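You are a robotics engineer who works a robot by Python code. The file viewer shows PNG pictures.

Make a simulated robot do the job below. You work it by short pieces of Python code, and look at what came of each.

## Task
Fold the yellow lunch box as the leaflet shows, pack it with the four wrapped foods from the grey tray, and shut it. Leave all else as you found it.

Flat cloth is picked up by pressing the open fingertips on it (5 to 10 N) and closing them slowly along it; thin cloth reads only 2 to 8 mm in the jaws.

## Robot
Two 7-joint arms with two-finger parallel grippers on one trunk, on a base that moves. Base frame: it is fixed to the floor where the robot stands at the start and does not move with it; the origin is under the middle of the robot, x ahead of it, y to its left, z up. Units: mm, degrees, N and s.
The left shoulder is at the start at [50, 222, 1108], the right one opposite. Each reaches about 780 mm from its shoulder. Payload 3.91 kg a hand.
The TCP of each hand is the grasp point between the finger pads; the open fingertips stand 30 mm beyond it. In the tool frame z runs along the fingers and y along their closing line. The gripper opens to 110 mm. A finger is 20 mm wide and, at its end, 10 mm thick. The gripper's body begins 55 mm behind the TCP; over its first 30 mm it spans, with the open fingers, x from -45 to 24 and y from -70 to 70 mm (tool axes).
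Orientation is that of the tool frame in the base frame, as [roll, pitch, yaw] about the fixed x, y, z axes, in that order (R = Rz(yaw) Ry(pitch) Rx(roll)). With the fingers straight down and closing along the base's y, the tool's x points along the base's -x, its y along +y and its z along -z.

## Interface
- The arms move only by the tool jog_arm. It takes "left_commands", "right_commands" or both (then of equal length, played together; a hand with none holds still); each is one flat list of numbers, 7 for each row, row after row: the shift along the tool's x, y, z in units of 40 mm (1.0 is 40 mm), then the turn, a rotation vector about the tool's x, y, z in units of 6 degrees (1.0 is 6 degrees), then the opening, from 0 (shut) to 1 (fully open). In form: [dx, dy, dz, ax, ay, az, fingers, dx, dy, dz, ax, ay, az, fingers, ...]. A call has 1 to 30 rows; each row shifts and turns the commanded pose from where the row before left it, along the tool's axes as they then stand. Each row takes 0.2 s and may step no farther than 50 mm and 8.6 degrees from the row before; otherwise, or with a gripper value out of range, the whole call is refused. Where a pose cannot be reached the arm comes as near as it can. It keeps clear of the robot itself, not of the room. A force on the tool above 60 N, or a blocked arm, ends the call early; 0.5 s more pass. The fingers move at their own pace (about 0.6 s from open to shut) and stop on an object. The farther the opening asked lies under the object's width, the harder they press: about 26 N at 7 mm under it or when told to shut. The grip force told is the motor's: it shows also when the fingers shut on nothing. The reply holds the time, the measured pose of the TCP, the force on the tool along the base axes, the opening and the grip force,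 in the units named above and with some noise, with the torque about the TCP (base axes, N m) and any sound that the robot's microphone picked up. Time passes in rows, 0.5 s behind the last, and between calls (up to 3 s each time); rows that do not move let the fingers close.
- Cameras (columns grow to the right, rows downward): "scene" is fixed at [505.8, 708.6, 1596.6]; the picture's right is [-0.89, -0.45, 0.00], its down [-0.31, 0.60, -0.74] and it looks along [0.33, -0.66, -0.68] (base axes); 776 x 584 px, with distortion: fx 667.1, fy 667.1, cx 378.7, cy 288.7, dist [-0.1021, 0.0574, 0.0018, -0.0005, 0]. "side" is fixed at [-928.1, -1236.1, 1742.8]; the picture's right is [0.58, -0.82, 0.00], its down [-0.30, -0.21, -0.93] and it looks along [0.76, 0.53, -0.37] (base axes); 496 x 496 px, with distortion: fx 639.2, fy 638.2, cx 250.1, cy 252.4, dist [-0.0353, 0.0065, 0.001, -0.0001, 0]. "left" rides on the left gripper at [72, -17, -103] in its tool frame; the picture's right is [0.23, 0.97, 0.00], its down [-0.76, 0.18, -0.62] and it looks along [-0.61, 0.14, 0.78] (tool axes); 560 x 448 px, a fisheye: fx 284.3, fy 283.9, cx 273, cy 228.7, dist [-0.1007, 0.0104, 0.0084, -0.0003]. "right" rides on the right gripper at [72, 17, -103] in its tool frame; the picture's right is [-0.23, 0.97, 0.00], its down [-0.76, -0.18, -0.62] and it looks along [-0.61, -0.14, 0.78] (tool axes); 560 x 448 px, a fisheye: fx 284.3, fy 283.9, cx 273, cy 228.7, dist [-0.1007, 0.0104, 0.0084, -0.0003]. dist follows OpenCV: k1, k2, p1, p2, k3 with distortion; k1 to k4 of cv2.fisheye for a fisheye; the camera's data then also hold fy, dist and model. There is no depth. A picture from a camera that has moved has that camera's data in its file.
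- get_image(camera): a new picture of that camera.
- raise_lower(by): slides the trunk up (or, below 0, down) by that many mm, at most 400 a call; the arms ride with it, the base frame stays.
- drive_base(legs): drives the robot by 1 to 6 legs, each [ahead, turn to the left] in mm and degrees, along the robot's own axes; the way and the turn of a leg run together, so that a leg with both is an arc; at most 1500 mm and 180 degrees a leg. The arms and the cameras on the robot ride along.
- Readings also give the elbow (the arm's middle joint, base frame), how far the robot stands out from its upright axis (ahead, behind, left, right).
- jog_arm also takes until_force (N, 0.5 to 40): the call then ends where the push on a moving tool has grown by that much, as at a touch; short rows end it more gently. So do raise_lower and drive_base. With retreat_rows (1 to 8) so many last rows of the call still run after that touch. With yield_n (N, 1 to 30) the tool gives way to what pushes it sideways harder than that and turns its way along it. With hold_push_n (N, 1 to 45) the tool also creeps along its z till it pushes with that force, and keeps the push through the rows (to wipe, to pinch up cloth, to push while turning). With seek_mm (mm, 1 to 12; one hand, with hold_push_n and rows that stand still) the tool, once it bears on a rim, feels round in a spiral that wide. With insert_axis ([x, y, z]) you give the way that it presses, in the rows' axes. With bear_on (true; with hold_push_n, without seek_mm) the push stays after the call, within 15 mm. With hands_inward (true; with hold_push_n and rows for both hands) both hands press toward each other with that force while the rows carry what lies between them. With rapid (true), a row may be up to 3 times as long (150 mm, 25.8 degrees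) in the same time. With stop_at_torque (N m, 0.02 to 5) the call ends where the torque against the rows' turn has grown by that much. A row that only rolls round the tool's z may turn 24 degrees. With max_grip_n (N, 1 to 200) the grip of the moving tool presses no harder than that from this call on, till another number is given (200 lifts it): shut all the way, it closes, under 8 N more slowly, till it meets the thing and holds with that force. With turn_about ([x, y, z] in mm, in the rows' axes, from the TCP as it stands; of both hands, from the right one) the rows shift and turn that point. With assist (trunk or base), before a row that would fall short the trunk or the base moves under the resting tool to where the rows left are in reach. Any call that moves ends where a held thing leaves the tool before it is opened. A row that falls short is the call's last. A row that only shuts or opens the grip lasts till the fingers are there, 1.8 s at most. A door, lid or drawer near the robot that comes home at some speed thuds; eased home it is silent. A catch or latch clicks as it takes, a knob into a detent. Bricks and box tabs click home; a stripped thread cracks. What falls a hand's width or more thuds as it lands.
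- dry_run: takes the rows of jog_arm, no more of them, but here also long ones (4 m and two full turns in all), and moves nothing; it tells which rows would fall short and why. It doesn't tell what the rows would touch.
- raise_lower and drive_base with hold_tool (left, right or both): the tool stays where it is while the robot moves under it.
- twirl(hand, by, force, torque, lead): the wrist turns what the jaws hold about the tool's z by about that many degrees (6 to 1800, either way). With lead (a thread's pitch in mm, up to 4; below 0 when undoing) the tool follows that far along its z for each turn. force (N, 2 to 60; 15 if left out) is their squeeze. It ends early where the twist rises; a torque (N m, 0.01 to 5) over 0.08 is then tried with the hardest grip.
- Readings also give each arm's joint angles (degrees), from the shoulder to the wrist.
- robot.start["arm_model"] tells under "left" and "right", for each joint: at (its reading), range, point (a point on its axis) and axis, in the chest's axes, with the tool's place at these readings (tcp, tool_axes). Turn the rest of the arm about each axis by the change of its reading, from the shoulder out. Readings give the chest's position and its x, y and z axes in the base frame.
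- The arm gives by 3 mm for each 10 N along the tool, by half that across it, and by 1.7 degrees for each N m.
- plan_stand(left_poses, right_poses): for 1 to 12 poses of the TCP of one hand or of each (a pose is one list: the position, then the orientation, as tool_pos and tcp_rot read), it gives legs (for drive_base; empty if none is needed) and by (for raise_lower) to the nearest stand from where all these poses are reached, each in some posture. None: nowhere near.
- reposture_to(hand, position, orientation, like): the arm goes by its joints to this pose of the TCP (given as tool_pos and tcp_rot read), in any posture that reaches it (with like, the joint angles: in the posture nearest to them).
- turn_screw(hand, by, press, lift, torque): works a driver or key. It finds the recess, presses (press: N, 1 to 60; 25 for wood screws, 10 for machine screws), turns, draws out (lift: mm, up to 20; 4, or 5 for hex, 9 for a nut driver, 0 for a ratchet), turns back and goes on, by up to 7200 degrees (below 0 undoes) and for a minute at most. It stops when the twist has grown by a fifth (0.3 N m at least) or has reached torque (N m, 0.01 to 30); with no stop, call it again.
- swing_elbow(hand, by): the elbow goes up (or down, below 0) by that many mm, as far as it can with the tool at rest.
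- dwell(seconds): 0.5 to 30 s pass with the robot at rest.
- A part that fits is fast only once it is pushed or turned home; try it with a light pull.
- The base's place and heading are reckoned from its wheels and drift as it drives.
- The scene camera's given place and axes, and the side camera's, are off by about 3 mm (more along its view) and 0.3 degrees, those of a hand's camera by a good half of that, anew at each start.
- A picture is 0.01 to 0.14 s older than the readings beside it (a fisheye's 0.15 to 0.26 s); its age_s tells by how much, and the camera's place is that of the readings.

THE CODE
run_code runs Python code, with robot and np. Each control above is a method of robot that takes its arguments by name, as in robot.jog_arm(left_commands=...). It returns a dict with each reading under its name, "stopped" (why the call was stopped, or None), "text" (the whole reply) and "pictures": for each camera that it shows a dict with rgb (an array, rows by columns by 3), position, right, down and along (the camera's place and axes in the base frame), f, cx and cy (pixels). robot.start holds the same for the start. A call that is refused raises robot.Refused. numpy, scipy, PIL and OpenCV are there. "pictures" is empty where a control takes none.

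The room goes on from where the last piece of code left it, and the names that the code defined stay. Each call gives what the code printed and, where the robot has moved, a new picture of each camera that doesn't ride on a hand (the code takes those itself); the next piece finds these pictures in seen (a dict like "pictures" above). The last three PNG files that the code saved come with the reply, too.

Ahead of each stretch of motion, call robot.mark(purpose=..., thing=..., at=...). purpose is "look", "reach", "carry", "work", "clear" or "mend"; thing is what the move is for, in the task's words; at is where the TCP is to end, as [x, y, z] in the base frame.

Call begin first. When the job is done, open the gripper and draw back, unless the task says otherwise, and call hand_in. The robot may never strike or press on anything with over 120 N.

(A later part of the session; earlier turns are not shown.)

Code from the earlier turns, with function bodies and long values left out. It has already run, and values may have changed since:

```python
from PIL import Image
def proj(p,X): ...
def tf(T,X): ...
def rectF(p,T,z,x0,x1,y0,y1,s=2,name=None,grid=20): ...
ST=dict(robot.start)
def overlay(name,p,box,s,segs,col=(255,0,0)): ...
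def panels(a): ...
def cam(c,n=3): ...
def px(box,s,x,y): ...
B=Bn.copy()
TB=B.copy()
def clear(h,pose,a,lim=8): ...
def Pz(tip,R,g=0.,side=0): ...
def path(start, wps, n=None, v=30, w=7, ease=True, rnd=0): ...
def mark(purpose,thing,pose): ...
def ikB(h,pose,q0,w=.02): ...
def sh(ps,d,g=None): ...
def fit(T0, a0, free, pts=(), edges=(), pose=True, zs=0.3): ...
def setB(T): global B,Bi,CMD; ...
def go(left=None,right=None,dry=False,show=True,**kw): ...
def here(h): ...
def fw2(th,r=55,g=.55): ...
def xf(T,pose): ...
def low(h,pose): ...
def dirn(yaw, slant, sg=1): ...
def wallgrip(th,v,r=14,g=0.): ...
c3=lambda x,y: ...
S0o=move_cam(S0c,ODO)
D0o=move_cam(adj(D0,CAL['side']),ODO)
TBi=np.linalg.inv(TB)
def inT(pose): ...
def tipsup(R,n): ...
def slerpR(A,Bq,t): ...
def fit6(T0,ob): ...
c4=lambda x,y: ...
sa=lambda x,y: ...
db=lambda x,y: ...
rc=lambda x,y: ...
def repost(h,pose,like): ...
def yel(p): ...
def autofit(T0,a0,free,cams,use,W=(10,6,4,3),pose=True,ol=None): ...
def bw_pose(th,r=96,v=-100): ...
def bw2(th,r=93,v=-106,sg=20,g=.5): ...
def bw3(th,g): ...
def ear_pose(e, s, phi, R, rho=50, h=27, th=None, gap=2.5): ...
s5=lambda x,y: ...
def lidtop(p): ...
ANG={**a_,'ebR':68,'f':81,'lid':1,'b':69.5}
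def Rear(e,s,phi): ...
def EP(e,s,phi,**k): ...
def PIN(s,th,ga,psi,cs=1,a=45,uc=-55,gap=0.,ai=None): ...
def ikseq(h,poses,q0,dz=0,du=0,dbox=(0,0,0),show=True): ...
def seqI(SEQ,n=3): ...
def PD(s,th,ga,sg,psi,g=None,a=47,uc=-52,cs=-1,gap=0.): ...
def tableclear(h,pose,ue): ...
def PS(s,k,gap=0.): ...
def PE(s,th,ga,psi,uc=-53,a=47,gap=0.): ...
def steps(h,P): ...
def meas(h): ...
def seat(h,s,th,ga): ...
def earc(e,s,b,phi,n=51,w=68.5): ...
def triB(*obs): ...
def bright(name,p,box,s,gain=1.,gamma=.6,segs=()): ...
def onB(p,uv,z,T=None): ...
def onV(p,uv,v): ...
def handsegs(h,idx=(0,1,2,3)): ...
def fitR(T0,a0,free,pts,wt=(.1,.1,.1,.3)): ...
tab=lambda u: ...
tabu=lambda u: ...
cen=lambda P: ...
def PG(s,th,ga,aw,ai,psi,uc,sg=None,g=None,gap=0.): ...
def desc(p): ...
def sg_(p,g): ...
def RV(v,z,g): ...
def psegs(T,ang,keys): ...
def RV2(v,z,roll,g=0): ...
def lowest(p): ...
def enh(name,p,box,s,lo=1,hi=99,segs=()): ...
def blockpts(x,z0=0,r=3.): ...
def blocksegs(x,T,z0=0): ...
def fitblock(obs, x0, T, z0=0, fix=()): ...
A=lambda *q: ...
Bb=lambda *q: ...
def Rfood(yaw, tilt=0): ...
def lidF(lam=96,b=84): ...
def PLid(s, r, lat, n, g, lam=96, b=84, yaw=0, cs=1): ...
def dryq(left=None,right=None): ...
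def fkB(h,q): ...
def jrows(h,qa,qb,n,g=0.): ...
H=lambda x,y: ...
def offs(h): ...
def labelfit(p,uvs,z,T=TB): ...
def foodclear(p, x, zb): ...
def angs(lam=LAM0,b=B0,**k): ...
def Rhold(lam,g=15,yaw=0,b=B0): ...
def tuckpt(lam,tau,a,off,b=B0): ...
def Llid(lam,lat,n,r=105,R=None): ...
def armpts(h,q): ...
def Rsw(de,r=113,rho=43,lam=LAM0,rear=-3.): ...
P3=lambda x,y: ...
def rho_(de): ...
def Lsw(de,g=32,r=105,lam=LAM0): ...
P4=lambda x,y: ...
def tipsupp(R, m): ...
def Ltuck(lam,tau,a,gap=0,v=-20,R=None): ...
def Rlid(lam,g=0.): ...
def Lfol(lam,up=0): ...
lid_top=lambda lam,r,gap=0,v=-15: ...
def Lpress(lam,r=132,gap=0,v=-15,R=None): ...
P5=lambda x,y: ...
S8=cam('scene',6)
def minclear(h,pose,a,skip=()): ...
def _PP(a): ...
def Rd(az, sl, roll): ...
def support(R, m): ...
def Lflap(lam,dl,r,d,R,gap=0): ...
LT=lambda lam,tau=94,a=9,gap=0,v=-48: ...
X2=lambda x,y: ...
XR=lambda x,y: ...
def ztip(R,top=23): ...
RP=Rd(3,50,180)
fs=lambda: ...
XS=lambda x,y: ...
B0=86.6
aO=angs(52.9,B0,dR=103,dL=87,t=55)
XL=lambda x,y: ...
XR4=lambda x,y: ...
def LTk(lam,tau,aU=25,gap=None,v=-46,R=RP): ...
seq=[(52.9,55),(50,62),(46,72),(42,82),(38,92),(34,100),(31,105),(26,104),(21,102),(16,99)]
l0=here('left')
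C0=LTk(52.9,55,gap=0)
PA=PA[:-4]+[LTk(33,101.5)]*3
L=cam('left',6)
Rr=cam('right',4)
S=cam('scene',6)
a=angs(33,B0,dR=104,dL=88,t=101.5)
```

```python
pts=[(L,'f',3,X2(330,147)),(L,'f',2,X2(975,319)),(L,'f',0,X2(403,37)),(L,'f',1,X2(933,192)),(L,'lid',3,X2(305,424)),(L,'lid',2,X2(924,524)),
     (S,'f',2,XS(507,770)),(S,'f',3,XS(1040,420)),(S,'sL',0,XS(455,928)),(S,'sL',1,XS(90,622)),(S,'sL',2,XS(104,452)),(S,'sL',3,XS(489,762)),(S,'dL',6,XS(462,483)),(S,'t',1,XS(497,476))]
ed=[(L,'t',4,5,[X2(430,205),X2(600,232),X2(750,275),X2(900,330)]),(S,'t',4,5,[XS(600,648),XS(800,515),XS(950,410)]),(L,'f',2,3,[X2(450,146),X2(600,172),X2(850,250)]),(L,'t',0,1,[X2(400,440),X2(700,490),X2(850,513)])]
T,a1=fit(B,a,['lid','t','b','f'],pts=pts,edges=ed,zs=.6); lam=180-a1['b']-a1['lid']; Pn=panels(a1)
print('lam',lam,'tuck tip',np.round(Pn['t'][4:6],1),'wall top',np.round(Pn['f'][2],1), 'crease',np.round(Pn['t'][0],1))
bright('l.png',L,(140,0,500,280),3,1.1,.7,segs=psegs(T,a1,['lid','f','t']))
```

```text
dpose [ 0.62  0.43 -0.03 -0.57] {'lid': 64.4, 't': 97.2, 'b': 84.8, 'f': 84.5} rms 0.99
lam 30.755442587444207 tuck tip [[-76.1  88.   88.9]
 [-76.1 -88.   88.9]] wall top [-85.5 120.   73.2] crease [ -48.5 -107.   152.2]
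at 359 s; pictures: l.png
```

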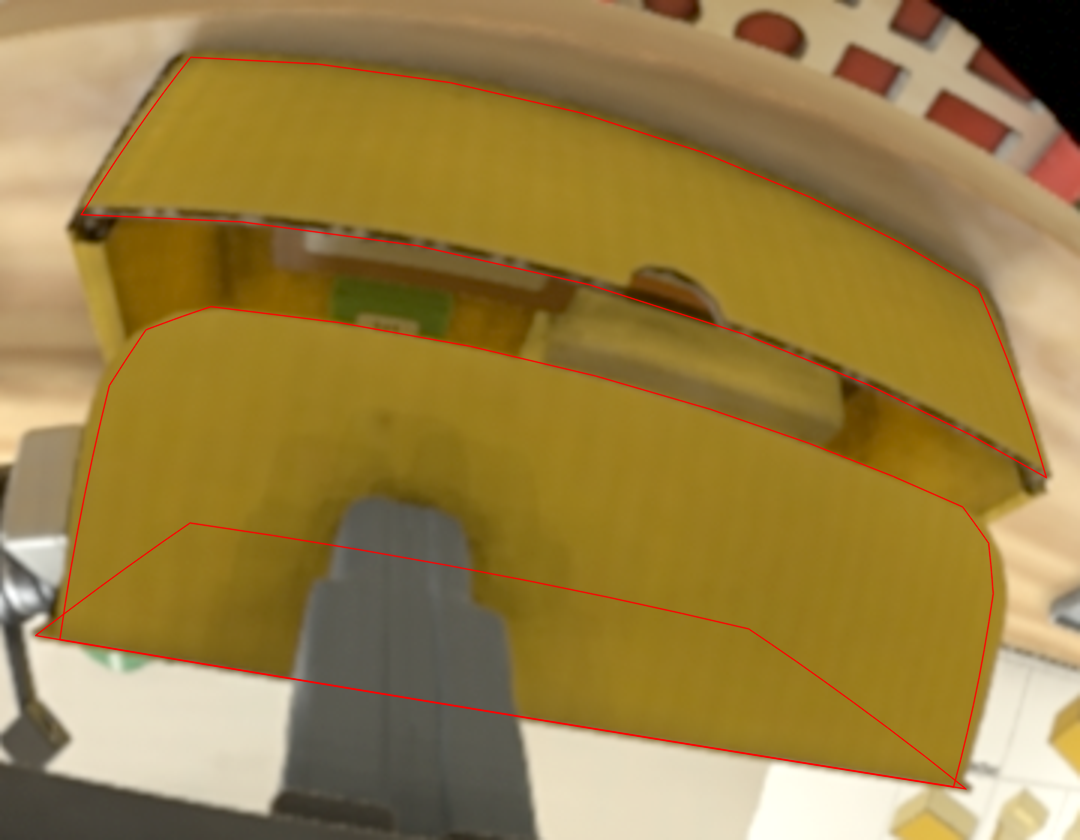

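```python
setB(T); B0=85.; ANG['b']=85; ANG['f']=84.5
Hh=lidF(30,B0)[0]; l0=here('left'); cc=l0[0]+l0[1]@np.array([-7,0,27.]); d=cc-Hh; rho=np.hypot(d[0],d[2]); th=np.degrees(np.arctan2(d[2],-d[0])); print(Hh,rho,th)
def arc(dth,dr): 
    t=np.radians(th-dth); c=Hh+(rho+dr)*np.array([-np.cos(t),0,np.sin(t)]); c[1]=cc[1]; return sh(l0,c-cc)
P=[arc(*x) for x in [(1,-1.2),(2.8,-2),(5,-2.2),(7.5,-2.2),(10.3,-1.8),(13,-1),(15.3,0),(16.5,.8),(16.5,.8),(16.5,.8)]]
for p in P: print(desc(p),clear('left',sh(p,offs('left')),angs(14,B0,t=97,dR=104,dL=88),10))
r=go(left=P)
L=cam('left',6); S=cam('scene',6)
a=angs(14,B0,dR=104,dL=88,t=97)
bright('l.png',L,(0,0,560,448),2,1.1,.7,segs=psegs(B,a,['lid','f']))
bright('s.png',S,(420,200,660,400),5,1.2,.6)
```

```text
box in table frame [ -6.01 115.65   0.  ] yaw -5.1
[84.91  0.   71.72] 156.51041682658322 23.940695835491404
tip [-61.6 -46.5 125.5] z [ 0.64 -0.03 -0.77] x [-0.77  0.04 -0.64] g 0.0 []
tip [-62.6 -46.5 120.6] z [ 0.64 -0.03 -0.77] x [-0.77  0.04 -0.64] g 0.0 ['tip+/lid 9', 'tip-/lid 9', 'tip+/t 9', 'tip-/t 9']
tip [-64.5 -46.5 115. ] z [ 0.64 -0.03 -0.77] x [-0.77  0.04 -0.64] g 0.0 ['tip+/lid 6', 'tip-/lid 6', 'tip+/t 6', 'tip-/t 6']
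tip [-66.5 -46.5 108.6] z [ 0.64 -0.03 -0.77] x [-0.77  0.04 -0.64] g 0.0 ['tip+/lid 2', 'tip-/lid 2', 'tip+/t 2', 'tip-/t 2']
tip [-68.9 -46.5 101.4] z [ 0.64 -0.03 -0.77] x [-0.77  0.04 -0.64] g 0.0 ['tip+/lid -0', 'tip-/lid 0', 'tip+/t -0', 'tip-/t 0']
tip [-71.2 -46.5  94.4] z [ 0.64 -0.03 -0.77] x [-0.77  0.04 -0.64] g 0.0 ['tip+/lid 6', 'tip-/lid 6', 'tip+/t 0', 'tip-/t 1']
tip [-73.3 -46.5  88.4] z [ 0.64 -0.03 -0.77] x [-0.77  0.04 -0.64] g 0.0 ['tip+/t 2', 'tip-/t 2']
tip [-74.5 -46.5  85.3] z [ 0.64 -0.03 -0.77] x [-0.77  0.04 -0.64] g 0.0 ['tip+/f 7', 'tip-/f 7', 'tip+/t 3', 'tip-/t 3']
tip [-74.5 -46.5  85.3] z [ 0.64 -0.03 -0.77] x [-0.77  0.04 -0.64] g 0.0 ['tip+/f 7', 'tip-/f 7', 'tip+/t 3', 'tip-/t 3']
tip [-74.5 -46.5  85.3] z [ 0.64 -0.03 -0.77] x [-0.77  0.04 -0.64] g 0.0 ['tip+/f 7', 'tip-/f 7', 'tip+/t 3', 'tip-/t 3']
t=361.1 stop=None
 l tip(B)=[-76.9 -47.7  85.2] F(B)=[-6.   0.2  1.5] T=[-0.01  0.09  0.03] open=0.1 gf=20.0 q=[ 101   -6 -122  124 -134   81  -47]
 r tip(B)=[ 95.6 -44.3  59.4] F(B)=[ 4.7 -0.6 -0.3] T=[-0.05  0.03 -0.02] open=0.0 gf=13.8 q=[  44   23  -49   46  -47   77 -105]
  > left joints allow a turn about the tool's z of: [80.0, -260.0]
  > stops so far: 1, the hardest at 63 N
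   left meas-cmd [-2.3 -1.3  0.1] [ 0.2  0.4 -0.2]
   left meanF [-6.37  0.28  2.46]
   right meanF [ 5.82 -0.54 -0.75]
at 361 s; pictures: scene, side, l.png, s.png
```

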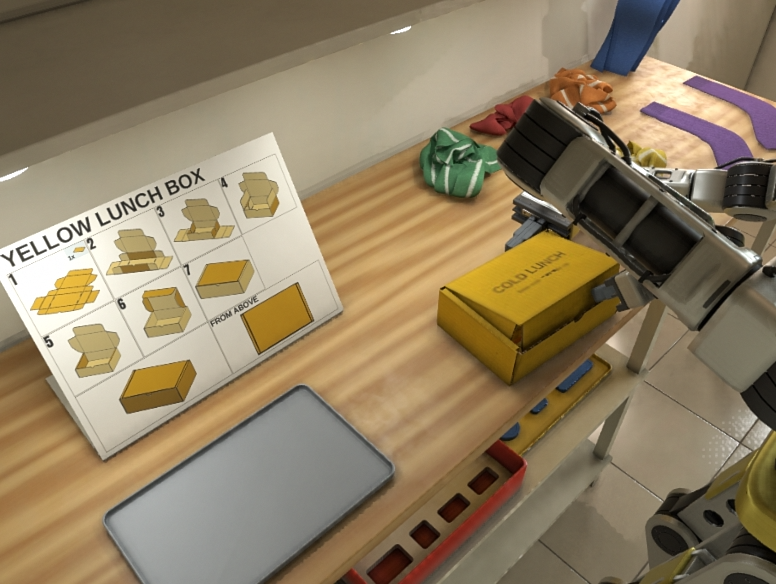

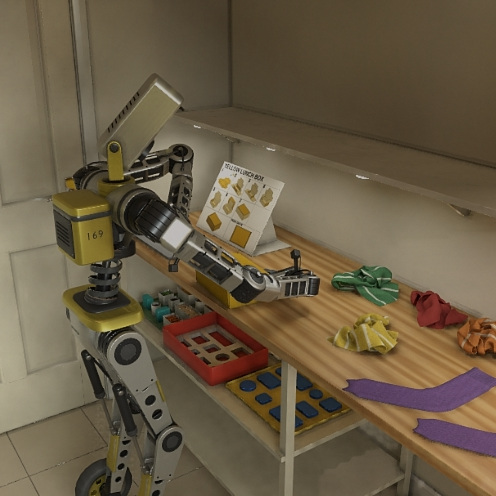

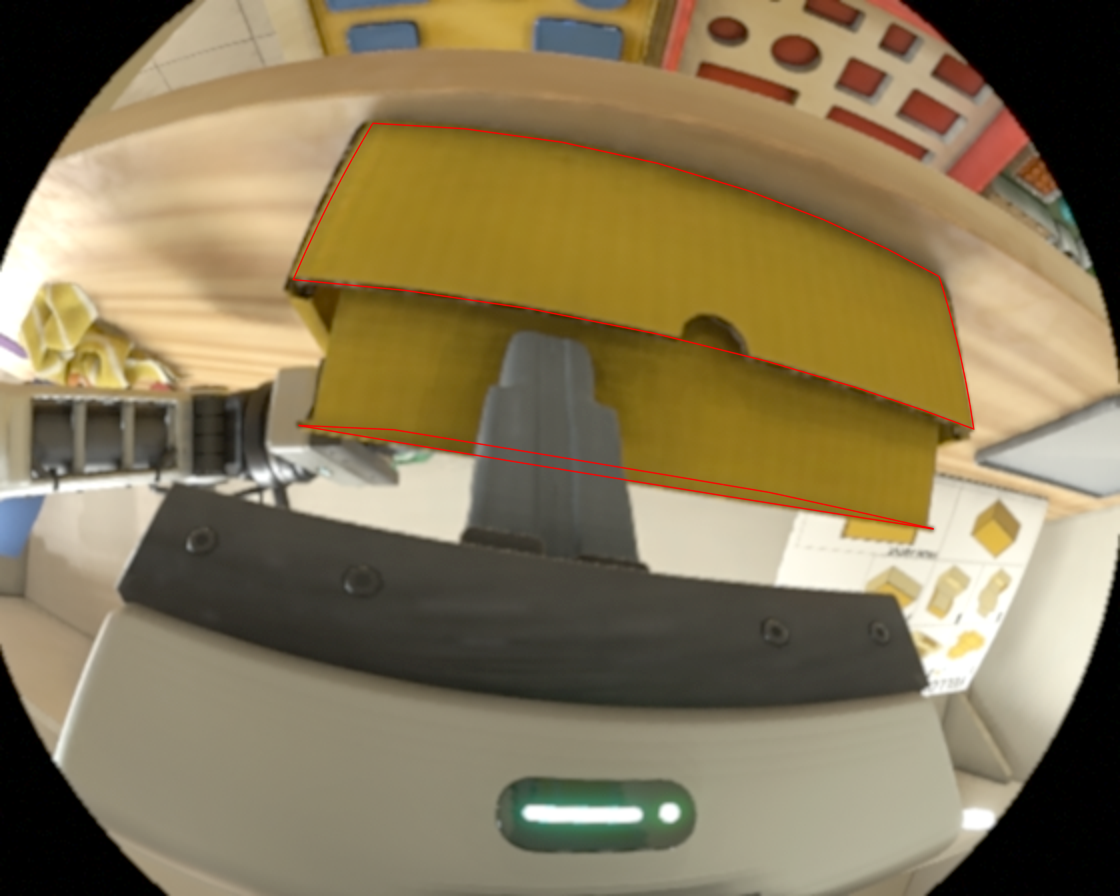

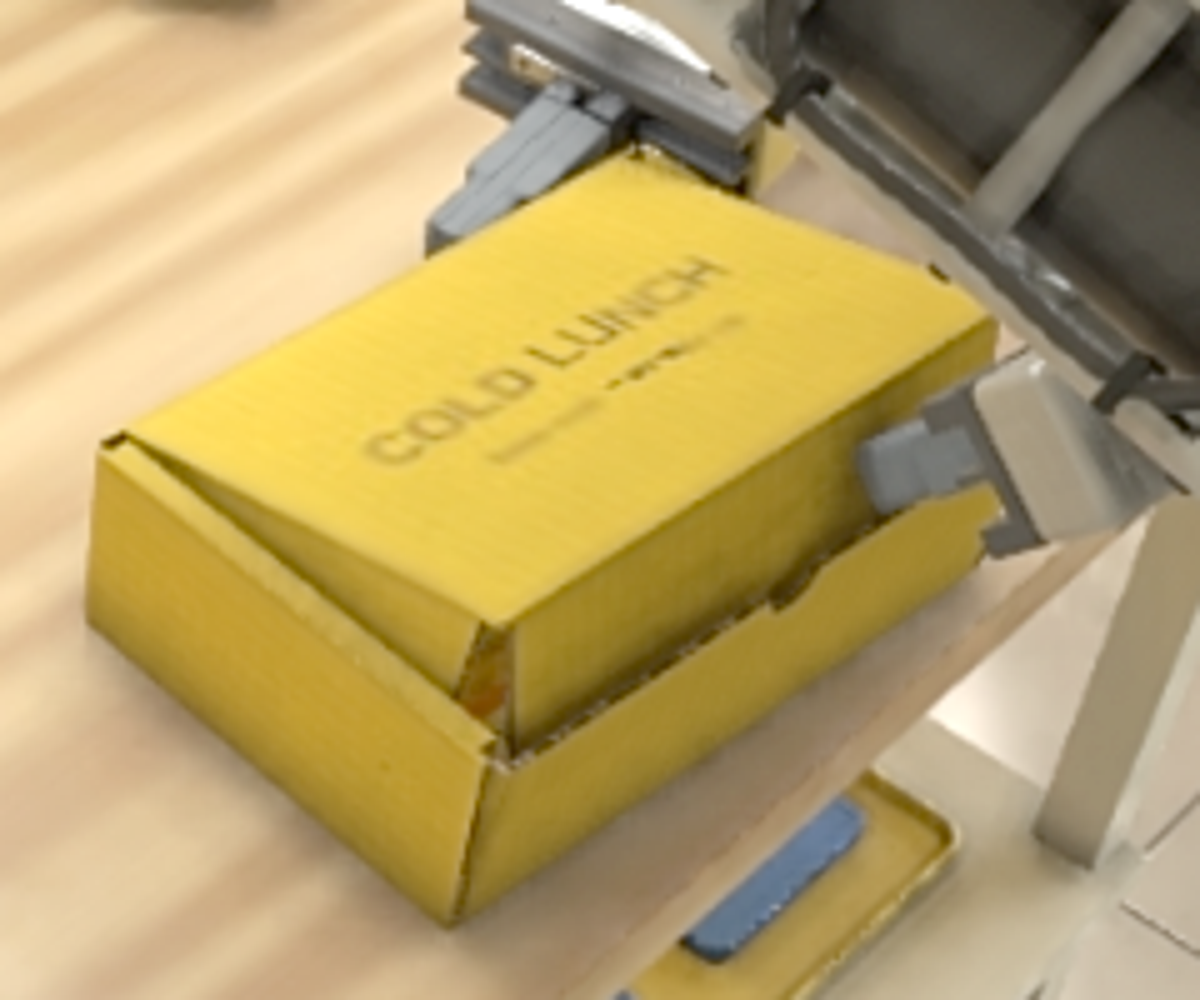

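```python
l0=here('left'); a14=angs(14,B0,t=92,dR=104,dL=88)
LP=lambda lam,gap=0: Lpress(lam,130,gap,-25,RP)
print(desc(LP(14)),desc(LP(0)))
P=[sh(l0,[-6,0,1])]+path(sh(l0,[-6,0,1]),[Pz([-87,-43,100],RP,0),Pz([-80,-37,123],RP,0),Pz([-56,-29,125],RP,0),LP(14,4)],v=17,rnd=.4)+[LP(13),LP(11)]
for p in P: print(desc(p),clear('left',p,a14,10))
mark('work','yellow lunch box lid',LP(0))
r=go(left=P)
if not r['stopped'] and np.linalg.norm(ST['left_force'])<6:
    P=[LP(l) for l in (9.5,8,6.5,5,3.7,2.5,1.5,.7,0,-.6,-1.2)]
    r=go(left=P,until_force=8)
L=cam('left',6); S=cam('scene',6); Rr=cam('right',4)
a=angs(0,B0,dR=104,dL=88,t=92)
bright('l.png',L,(0,0,560,448),2,1.1,.7,segs=psegs(B,a,['lid','f']))
bright('s.png',S,(420,200,660,400),5,1.2,.6)
overlay('r.png',Rr,(0,0,560,448),2,psegs(B,a,['lid','spR']))
```

```text
tip [-39.2 -25.  111.4] z [ 0.64 -0.03 -0.77] x [-0.76  0.04 -0.64] g 0.0 tip [-45.1 -25.   78.4] z [ 0.64 -0.03 -0.77] x [-0.76  0.04 -0.64] g 0.0
tip [-80.5 -46.5  86.3] z [ 0.64 -0.03 -0.77] x [-0.77  0.04 -0.64] g 0.0 ['tip+/f 7', 'tip-/f 7', 'tip+/t 3', 'tip-/t 3']
tip [-84.  -44.6  93.7] z [ 0.64 -0.03 -0.77] x [-0.77  0.04 -0.64] g 0.0 ['tip+/t 7', 'tip-/t 8']
tip [-84.7 -41.  107.6] z [ 0.64 -0.03 -0.77] x [-0.76  0.04 -0.64] g 0.0 []
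tip [-79.5 -37.2 120.6] z [ 0.64 -0.03 -0.77] x [-0.76  0.04 -0.64] g 0.0 []
tip [-66.8 -32.6 124.1] z [ 0.64 -0.03 -0.77] x [-0.76  0.04 -0.64] g 0.0 []
tip [-52.7 -28.3 122.9] z [ 0.64 -0.03 -0.77] x [-0.76  0.04 -0.64] g 0.0 ['tip+/lid 7', 'tip-/lid 7', 'tip+/t 8', 'tip-/t 8']
tip [-42.8 -26.  117.8] z [ 0.64 -0.03 -0.77] x [-0.76  0.04 -0.64] g 0.0 ['tip+/lid 5', 'tip-/lid 5']
tip [-38.2 -25.  115.3] z [ 0.64 -0.03 -0.77] x [-0.76  0.04 -0.64] g 0.0 ['tip+/lid 3', 'tip-/lid 3']
tip [-39.9 -25.  109.1] z [ 0.64 -0.03 -0.77] x [-0.76  0.04 -0.64] g 0.0 ['tip+/lid -2', 'tip-/lid -2', 'tip+/t 9', 'tip-/t 9']
tip [-41.2 -25.  104.5] z [ 0.64 -0.03 -0.77] x [-0.76  0.04 -0.64] g 0.0 ['tip+/lid -4', 'tip-/lid -4', 'fin+/lid 6', 'fin-/lid 6', 'tip+/t 5', 'tip-/t 5', 'fin+/t 6', 'fin-/t 6']
t=363.5 stop=None
 l tip(B)=[-41.  -26.8 104.6] F(B)=[0.7 0.4 3.1] T=[ 0.01 -0.02 -0.01] open=0.1 gf=20.2 q=[ 105    1 -122  124 -133   76  -53]
 r tip(B)=[ 93.6 -43.9  57.6] F(B)=[ 0.4  0.2 -0.4] T=[0.   0.01 0.  ] open=0.0 gf=13.5 q=[  44   23  -49   46  -47   77 -105]
  > left joints allow a turn about the tool's z of: [100.0, -270.0]
  > stops so far: 1, the hardest at 63 N
   left meas-cmd [ 0.1 -1.9  0.1] [ 0.3 -0.   0. ]
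t=366.2 stop=None
 l tip(B)=[-43.5 -24.6  76.8] F(B)=[ 0.5 -0.2  1.7] T=[-0.02 -0.04 -0.02] open=0.1 gf=20.2 q=[ 101    0 -126  122 -138   76  -50]
 r tip(B)=[ 93.5 -43.9  57.6] F(B)=[-0.2  0.5 -0.3] T=[ 0.01  0.   -0.02] open=0.0 gf=14.1 q=[  44   23  -49   46  -47   77 -105]
  > left joints allow a turn about the tool's z of: [90.0, -260.0]
  > stops so far: 1, the hardest at 63 N
   left meas-cmd [1.7 0.3 1.2] [ 0.2 -0.  -0. ]
at 366 s; pictures: scene, side, l.png, s.png, r.png
```

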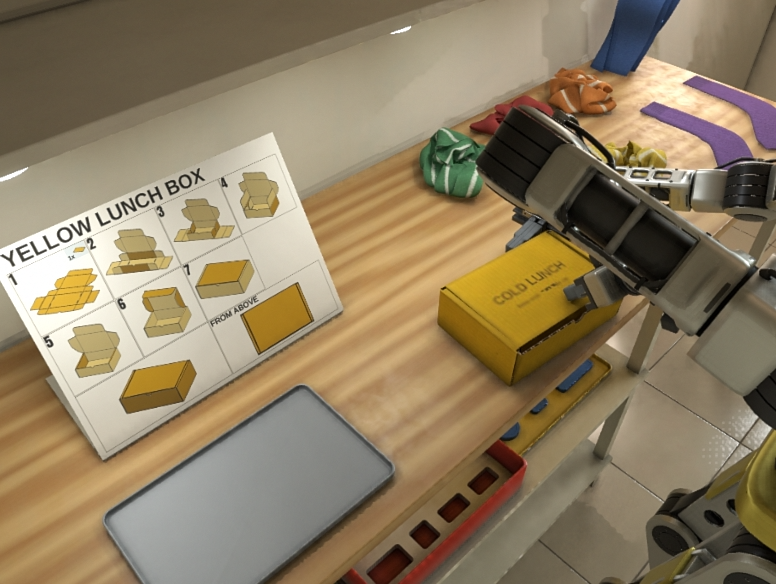

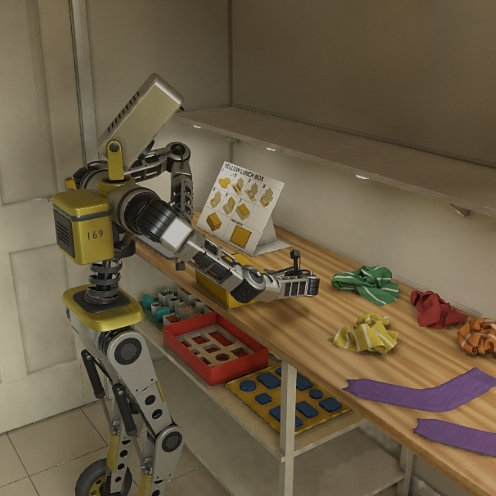

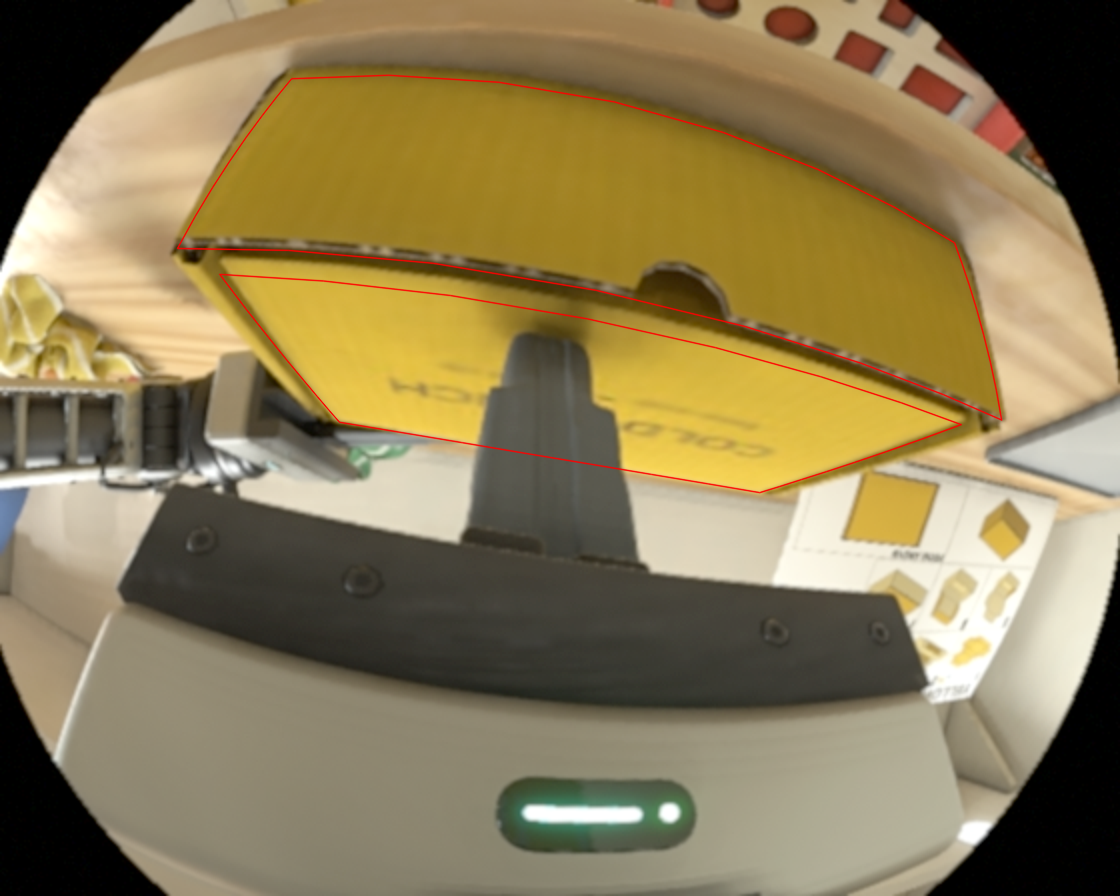

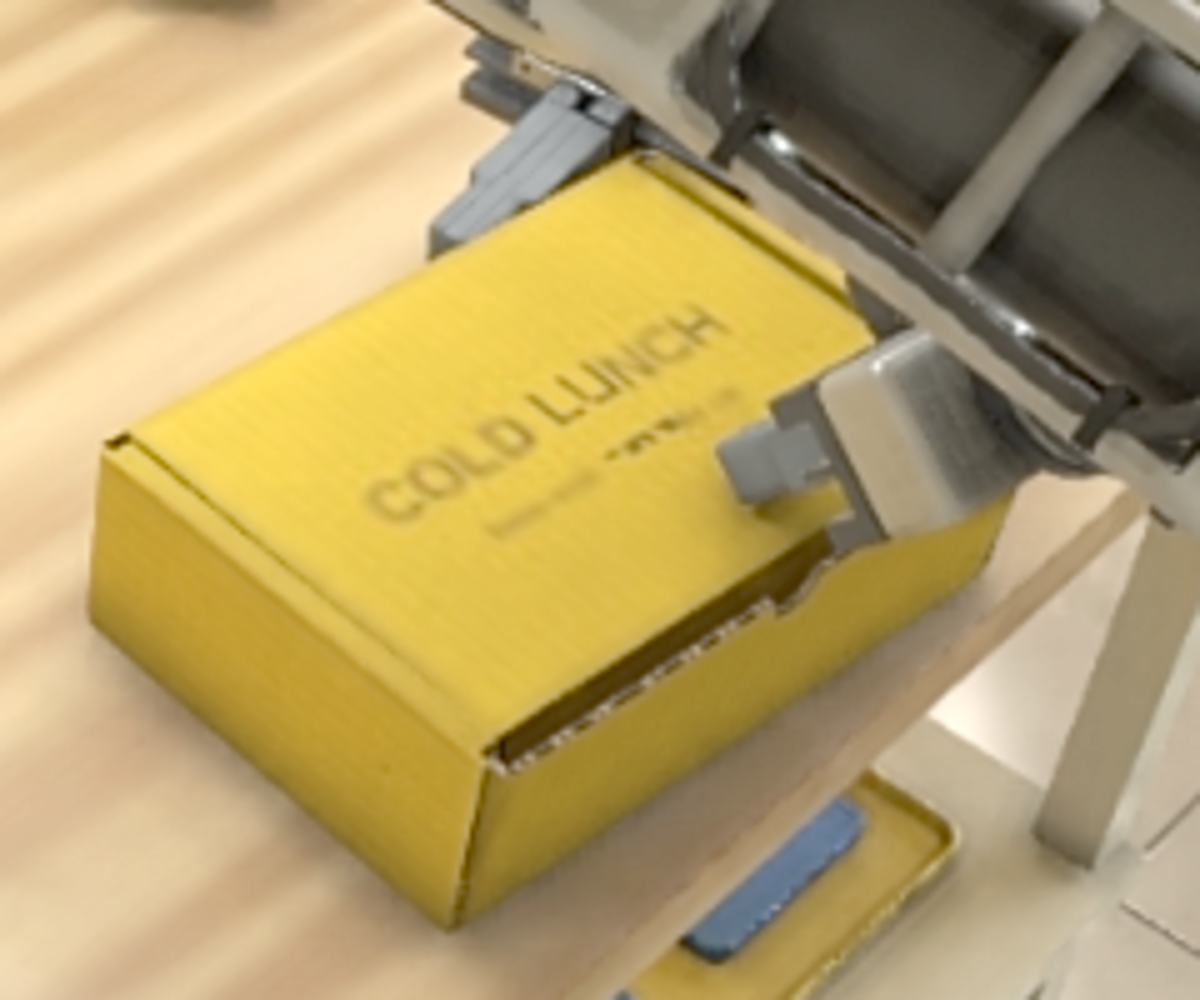

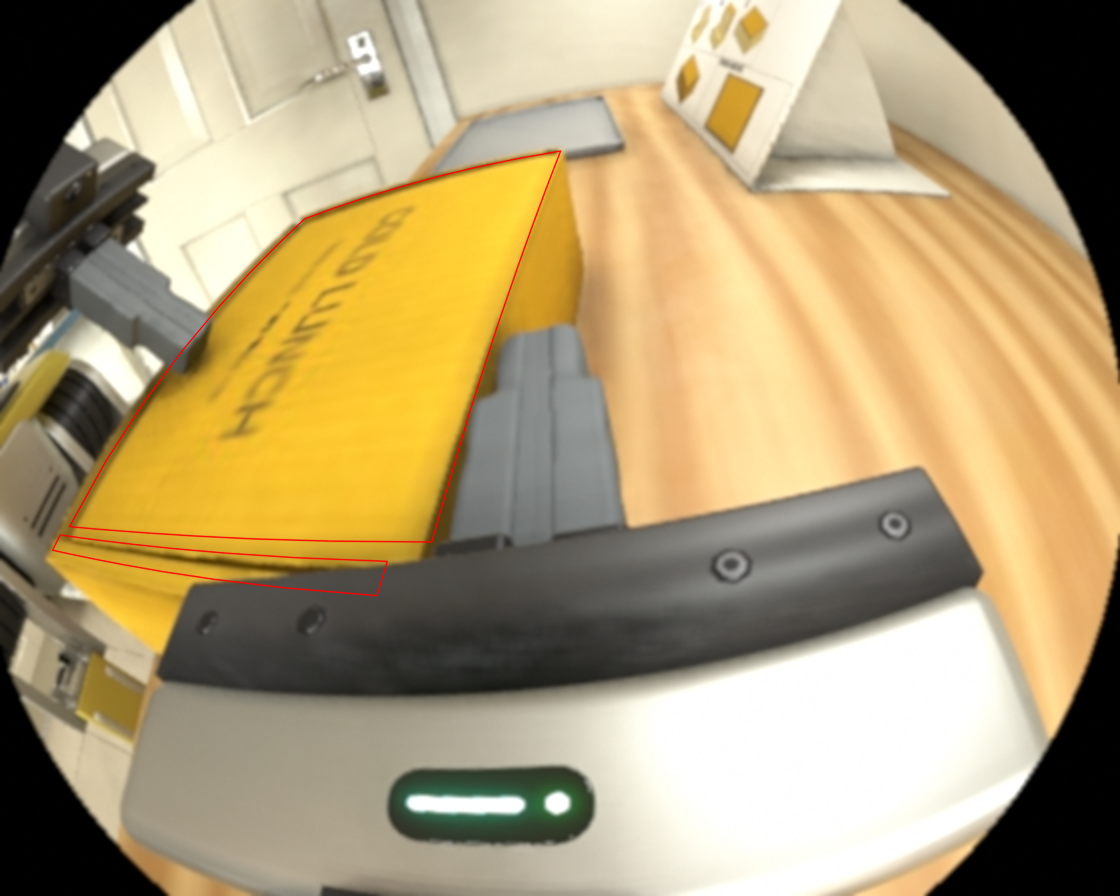

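```python
l0=here('left')
P=[sh(l0,[0,0,-d]) for d in (.9,1.8,2.6,3.4)]
r=go(left=P,until_force=4)
print([l for l in r['text'].split('\n') if 'sound' in l.lower() or 'click' in l.lower()])
S=cam('scene',6)
bright('s.png',S,(420,200,660,400),5,1.2,.6)
```

```text
t=367.4 stop=stopped in row 4 (left hand): the force on the tool changed by as much as was asked; the commanded pose now lies on the row's line, as far along as the tool got
 l tip(B)=[-45.2 -25.8  75.6] F(B)=[ 0.6 -0.5  1.2] T=[-0.   -0.01  0.  ] open=0.1 gf=20.3 q=[ 100    0 -126  122 -138   76  -50]
 r tip(B)=[ 93.5 -43.8  57.6] F(B)=[ 0.1 -0.2 -0.3] T=[ 0.    0.02 -0.03] open=0.0 gf=13.4 q=[  44   23  -49   46  -47   77 -105]
  > left joints allow a turn about the tool's z of: [90.0, -260.0]
  > stops so far: 1, the hardest at 63 N
  > stopped in row 4 (left hand): the force on the tool changed by as much as was asked; the commanded pose now lies on the row's line, as far along as the tool got
   left meas-cmd [0. 0. 0.] [0. 0. 0.]
[]
at 367 s; pictures: scene, side, s.png
```

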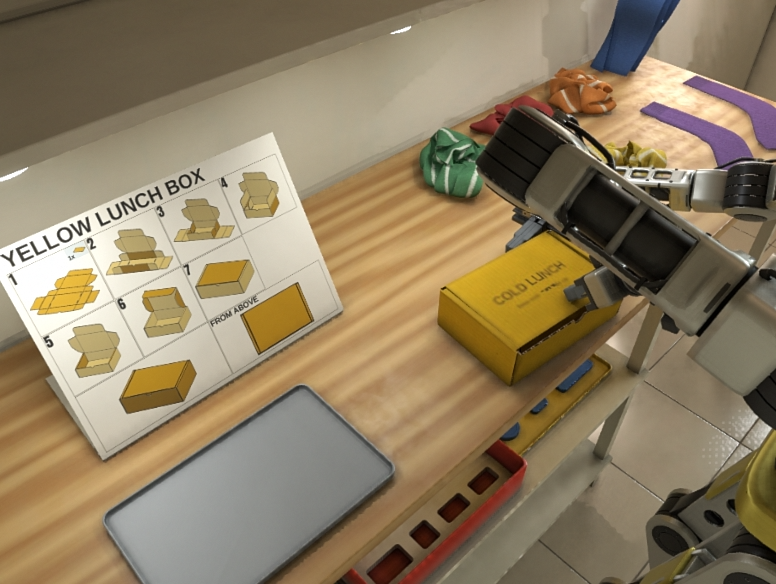

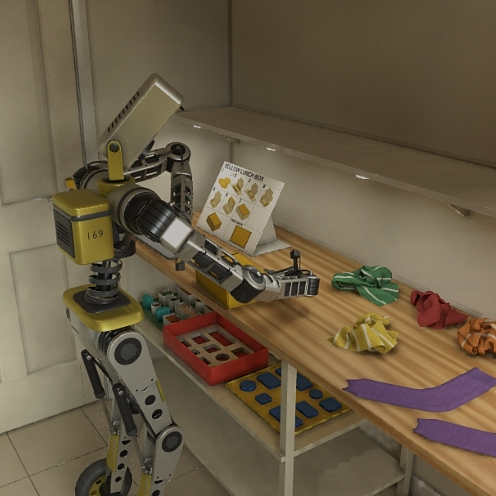

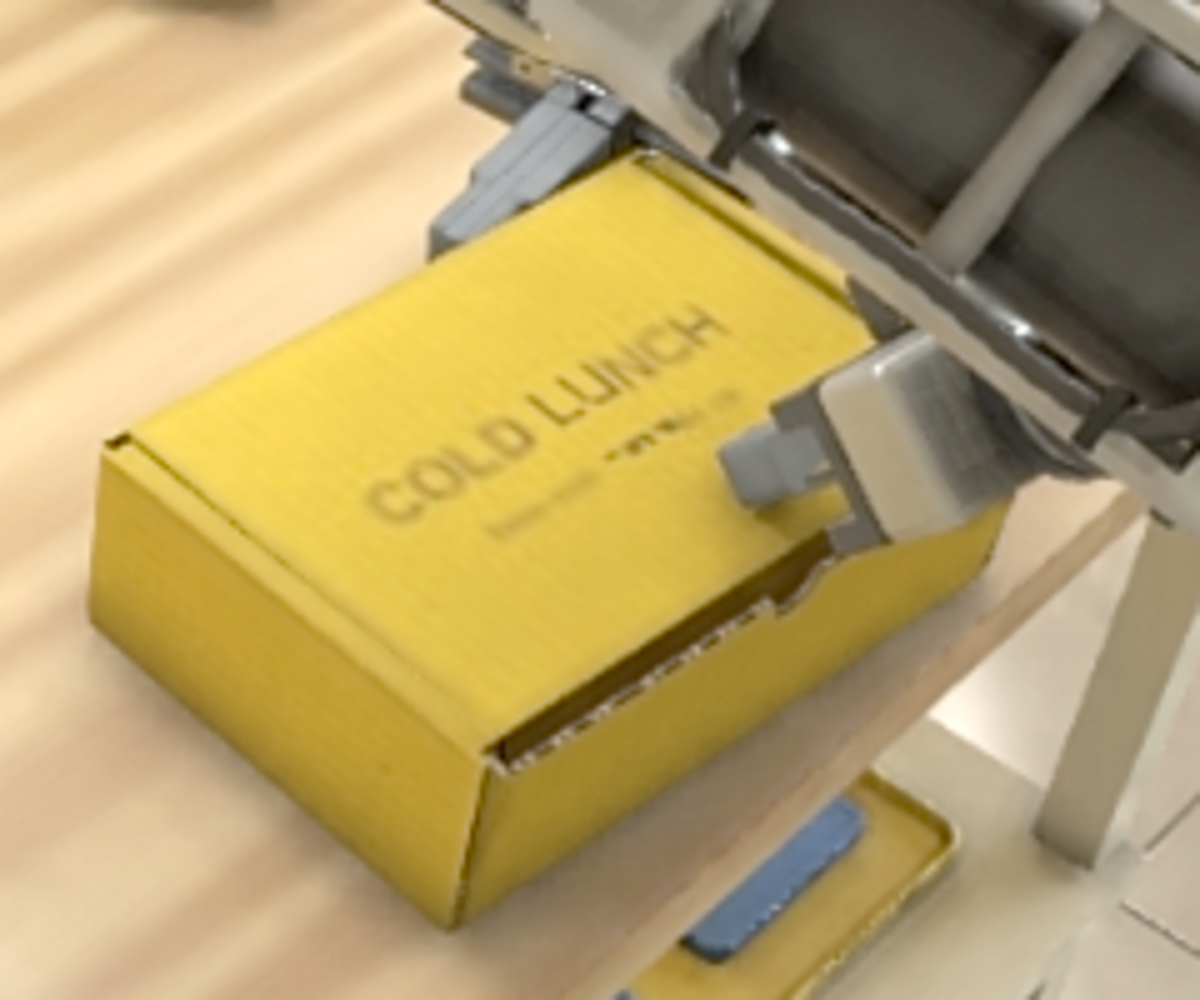

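```python
D=cam('side',6)
a0=rectF(S0o,TB,15,180,560,-480,60,1.6,grid=50); a1_=rectF(S8,TB,15,180,560,-480,60,1.6,grid=50)
Image.fromarray(np.vstack([a0,a1_])).save('a.png')
def crop(p,box,s): 
    im=Image.fromarray(p['rgb']).crop(box); return np.array(im.resize((im.width*s,im.height*s),Image.BICUBIC))
Image.fromarray(np.vstack([crop(S0o,(380,50,700,230),4),crop(S8,(380,50,700,230),4)])).save('b.png')
Image.fromarray(np.vstack([crop(D0o,(180,150,496,400),3),crop(D,(180,150,496,400),3)])).save('c.png')
```

```text
at 367 s; pictures: a.png, b.png, c.png
```

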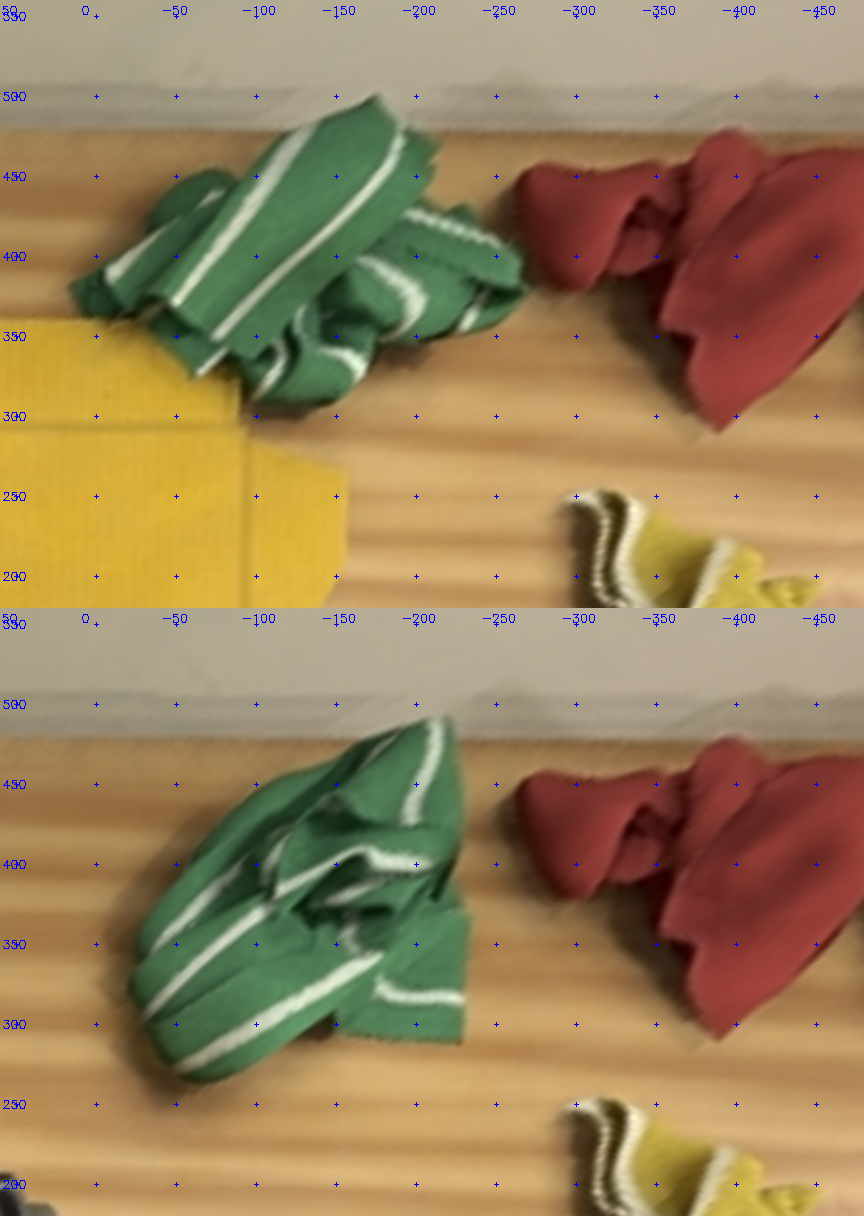

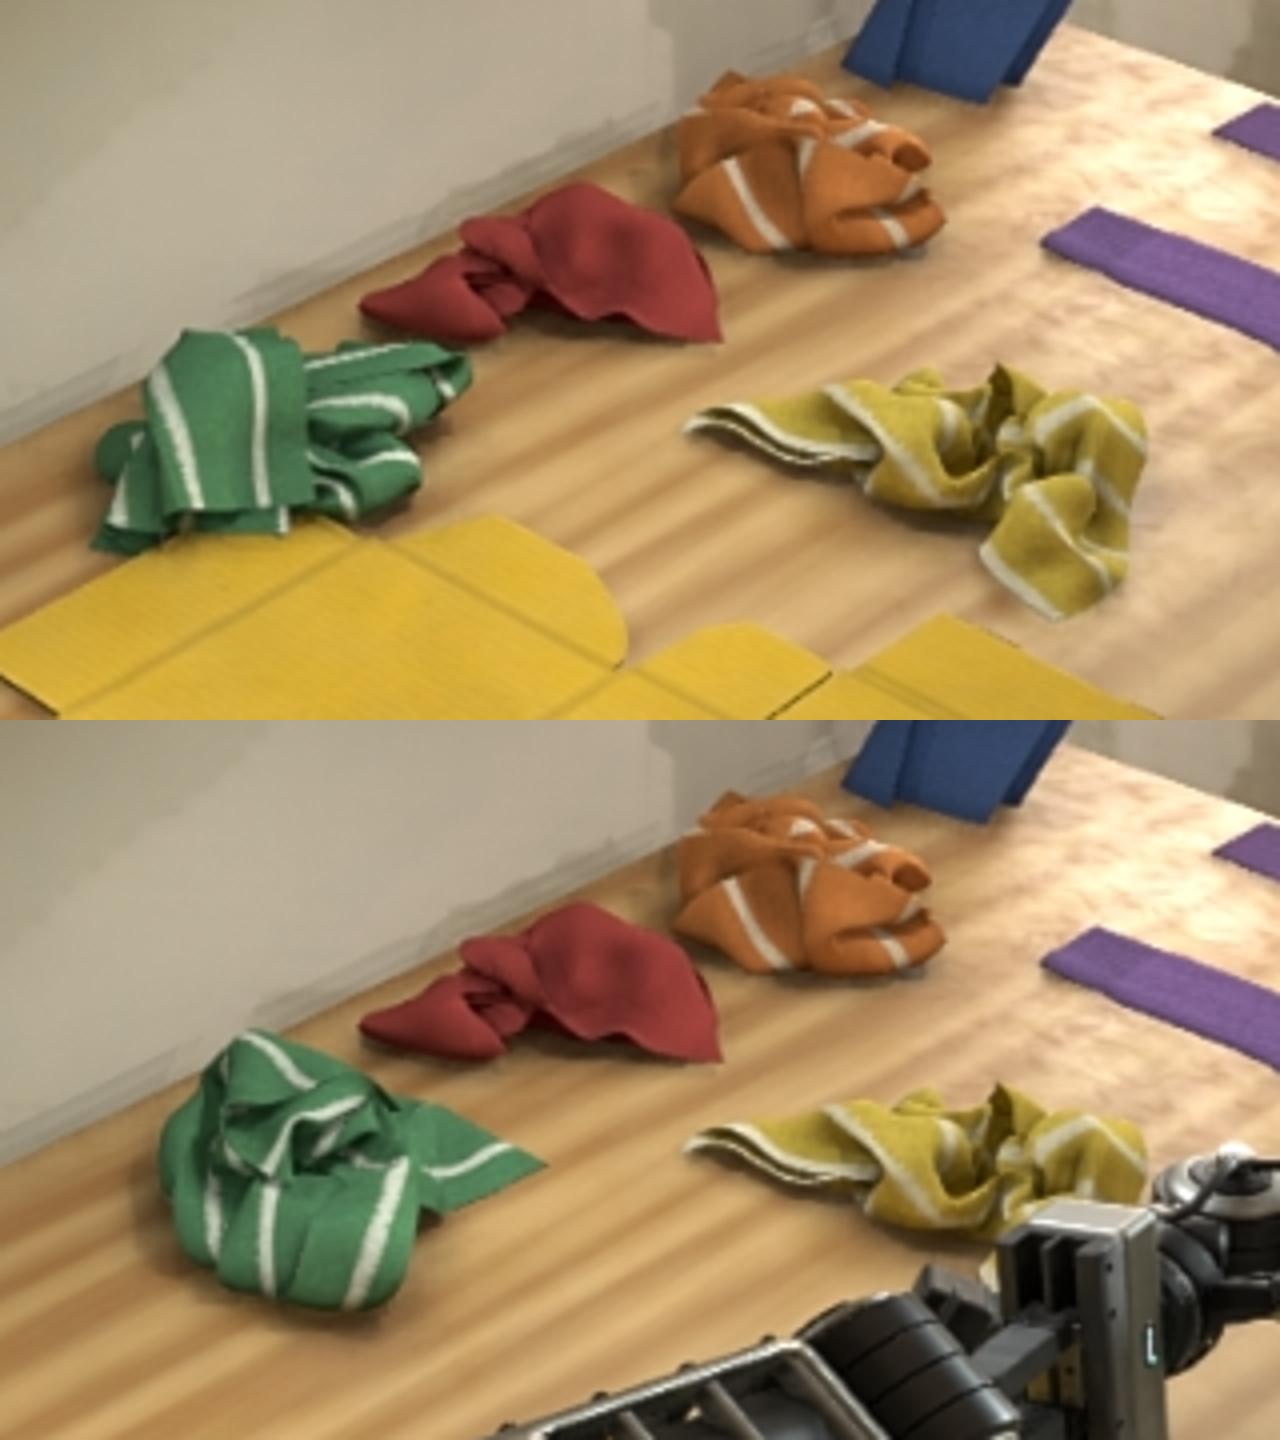

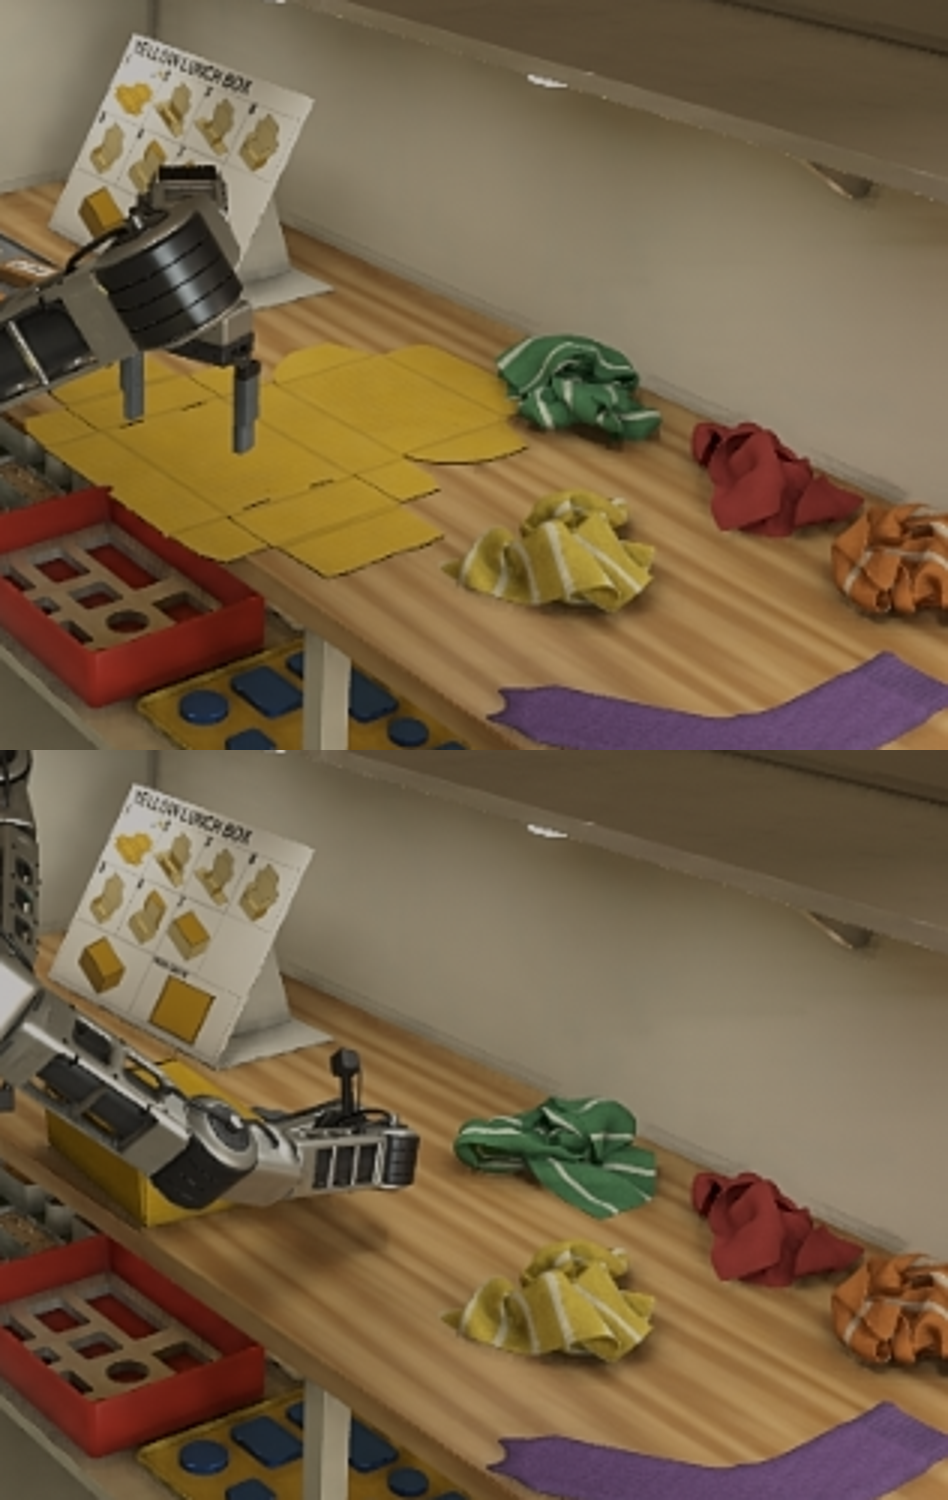

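```python
from scipy import ndimage as ndi
def gmask(p,box):
    a=p['rgb'].astype(float); m=(a[...,1]>a[...,0]*1.15)&(a[...,1]>a[...,2]*1.05); M=np.zeros_like(m); M[box[1]:box[3],box[0]:box[2]]=m[box[1]:box[3],box[0]:box[2]]
    M=ndi.binary_fill_holes(ndi.binary_closing(M,iterations=3)); l,n=ndi.label(M); return l==(1+np.argmax(ndi.sum(M,l,range(1,n+1))))
G=np.stack(np.meshgrid(np.arange(220,480,4.),np.arange(-300,50,4.),np.arange(0,110,4.),indexing='ij'),-1).reshape(-1,3); W=tf(TB,G)
for nm,s,d in (('start',S0o,D0o),('now',S8,D)):
    ok=np.ones(len(G),bool); cs=[]
    for p,box in ((s,(390,115,530,210)),(d,(320,245,415,315))):
        M=gmask(p,box); uv=np.round(proj(p,W)).astype(int); uv[:,0]=np.clip(uv[:,0],0,M.shape[1]-1); uv[:,1]=np.clip(uv[:,1],0,M.shape[0]-1); ok&=M[uv[:,1],uv[:,0]]
        cs.append((p,np.array(ndi.center_of_mass(M))[::-1]))
    print(nm,'hull centre',np.round(G[ok].mean(0),1),'range',G[ok].min(0),G[ok].max(0),'tri',np.round(tf(TBi@B,triB(*cs)[0]),1))
```

```text
start hull centre [ 381.2 -129.    32.7] range [ 284. -256.    0.] [476.  -8. 100.] tri [ 392.8 -126.7   17.4]
now hull centre [ 356.8 -134.6   27.7] range [ 232. -252.    0.] [472. -24.  80.] tri [ 371.1 -139.     9.7]
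at 367 s; pictures: none, as the robot has not moved
```

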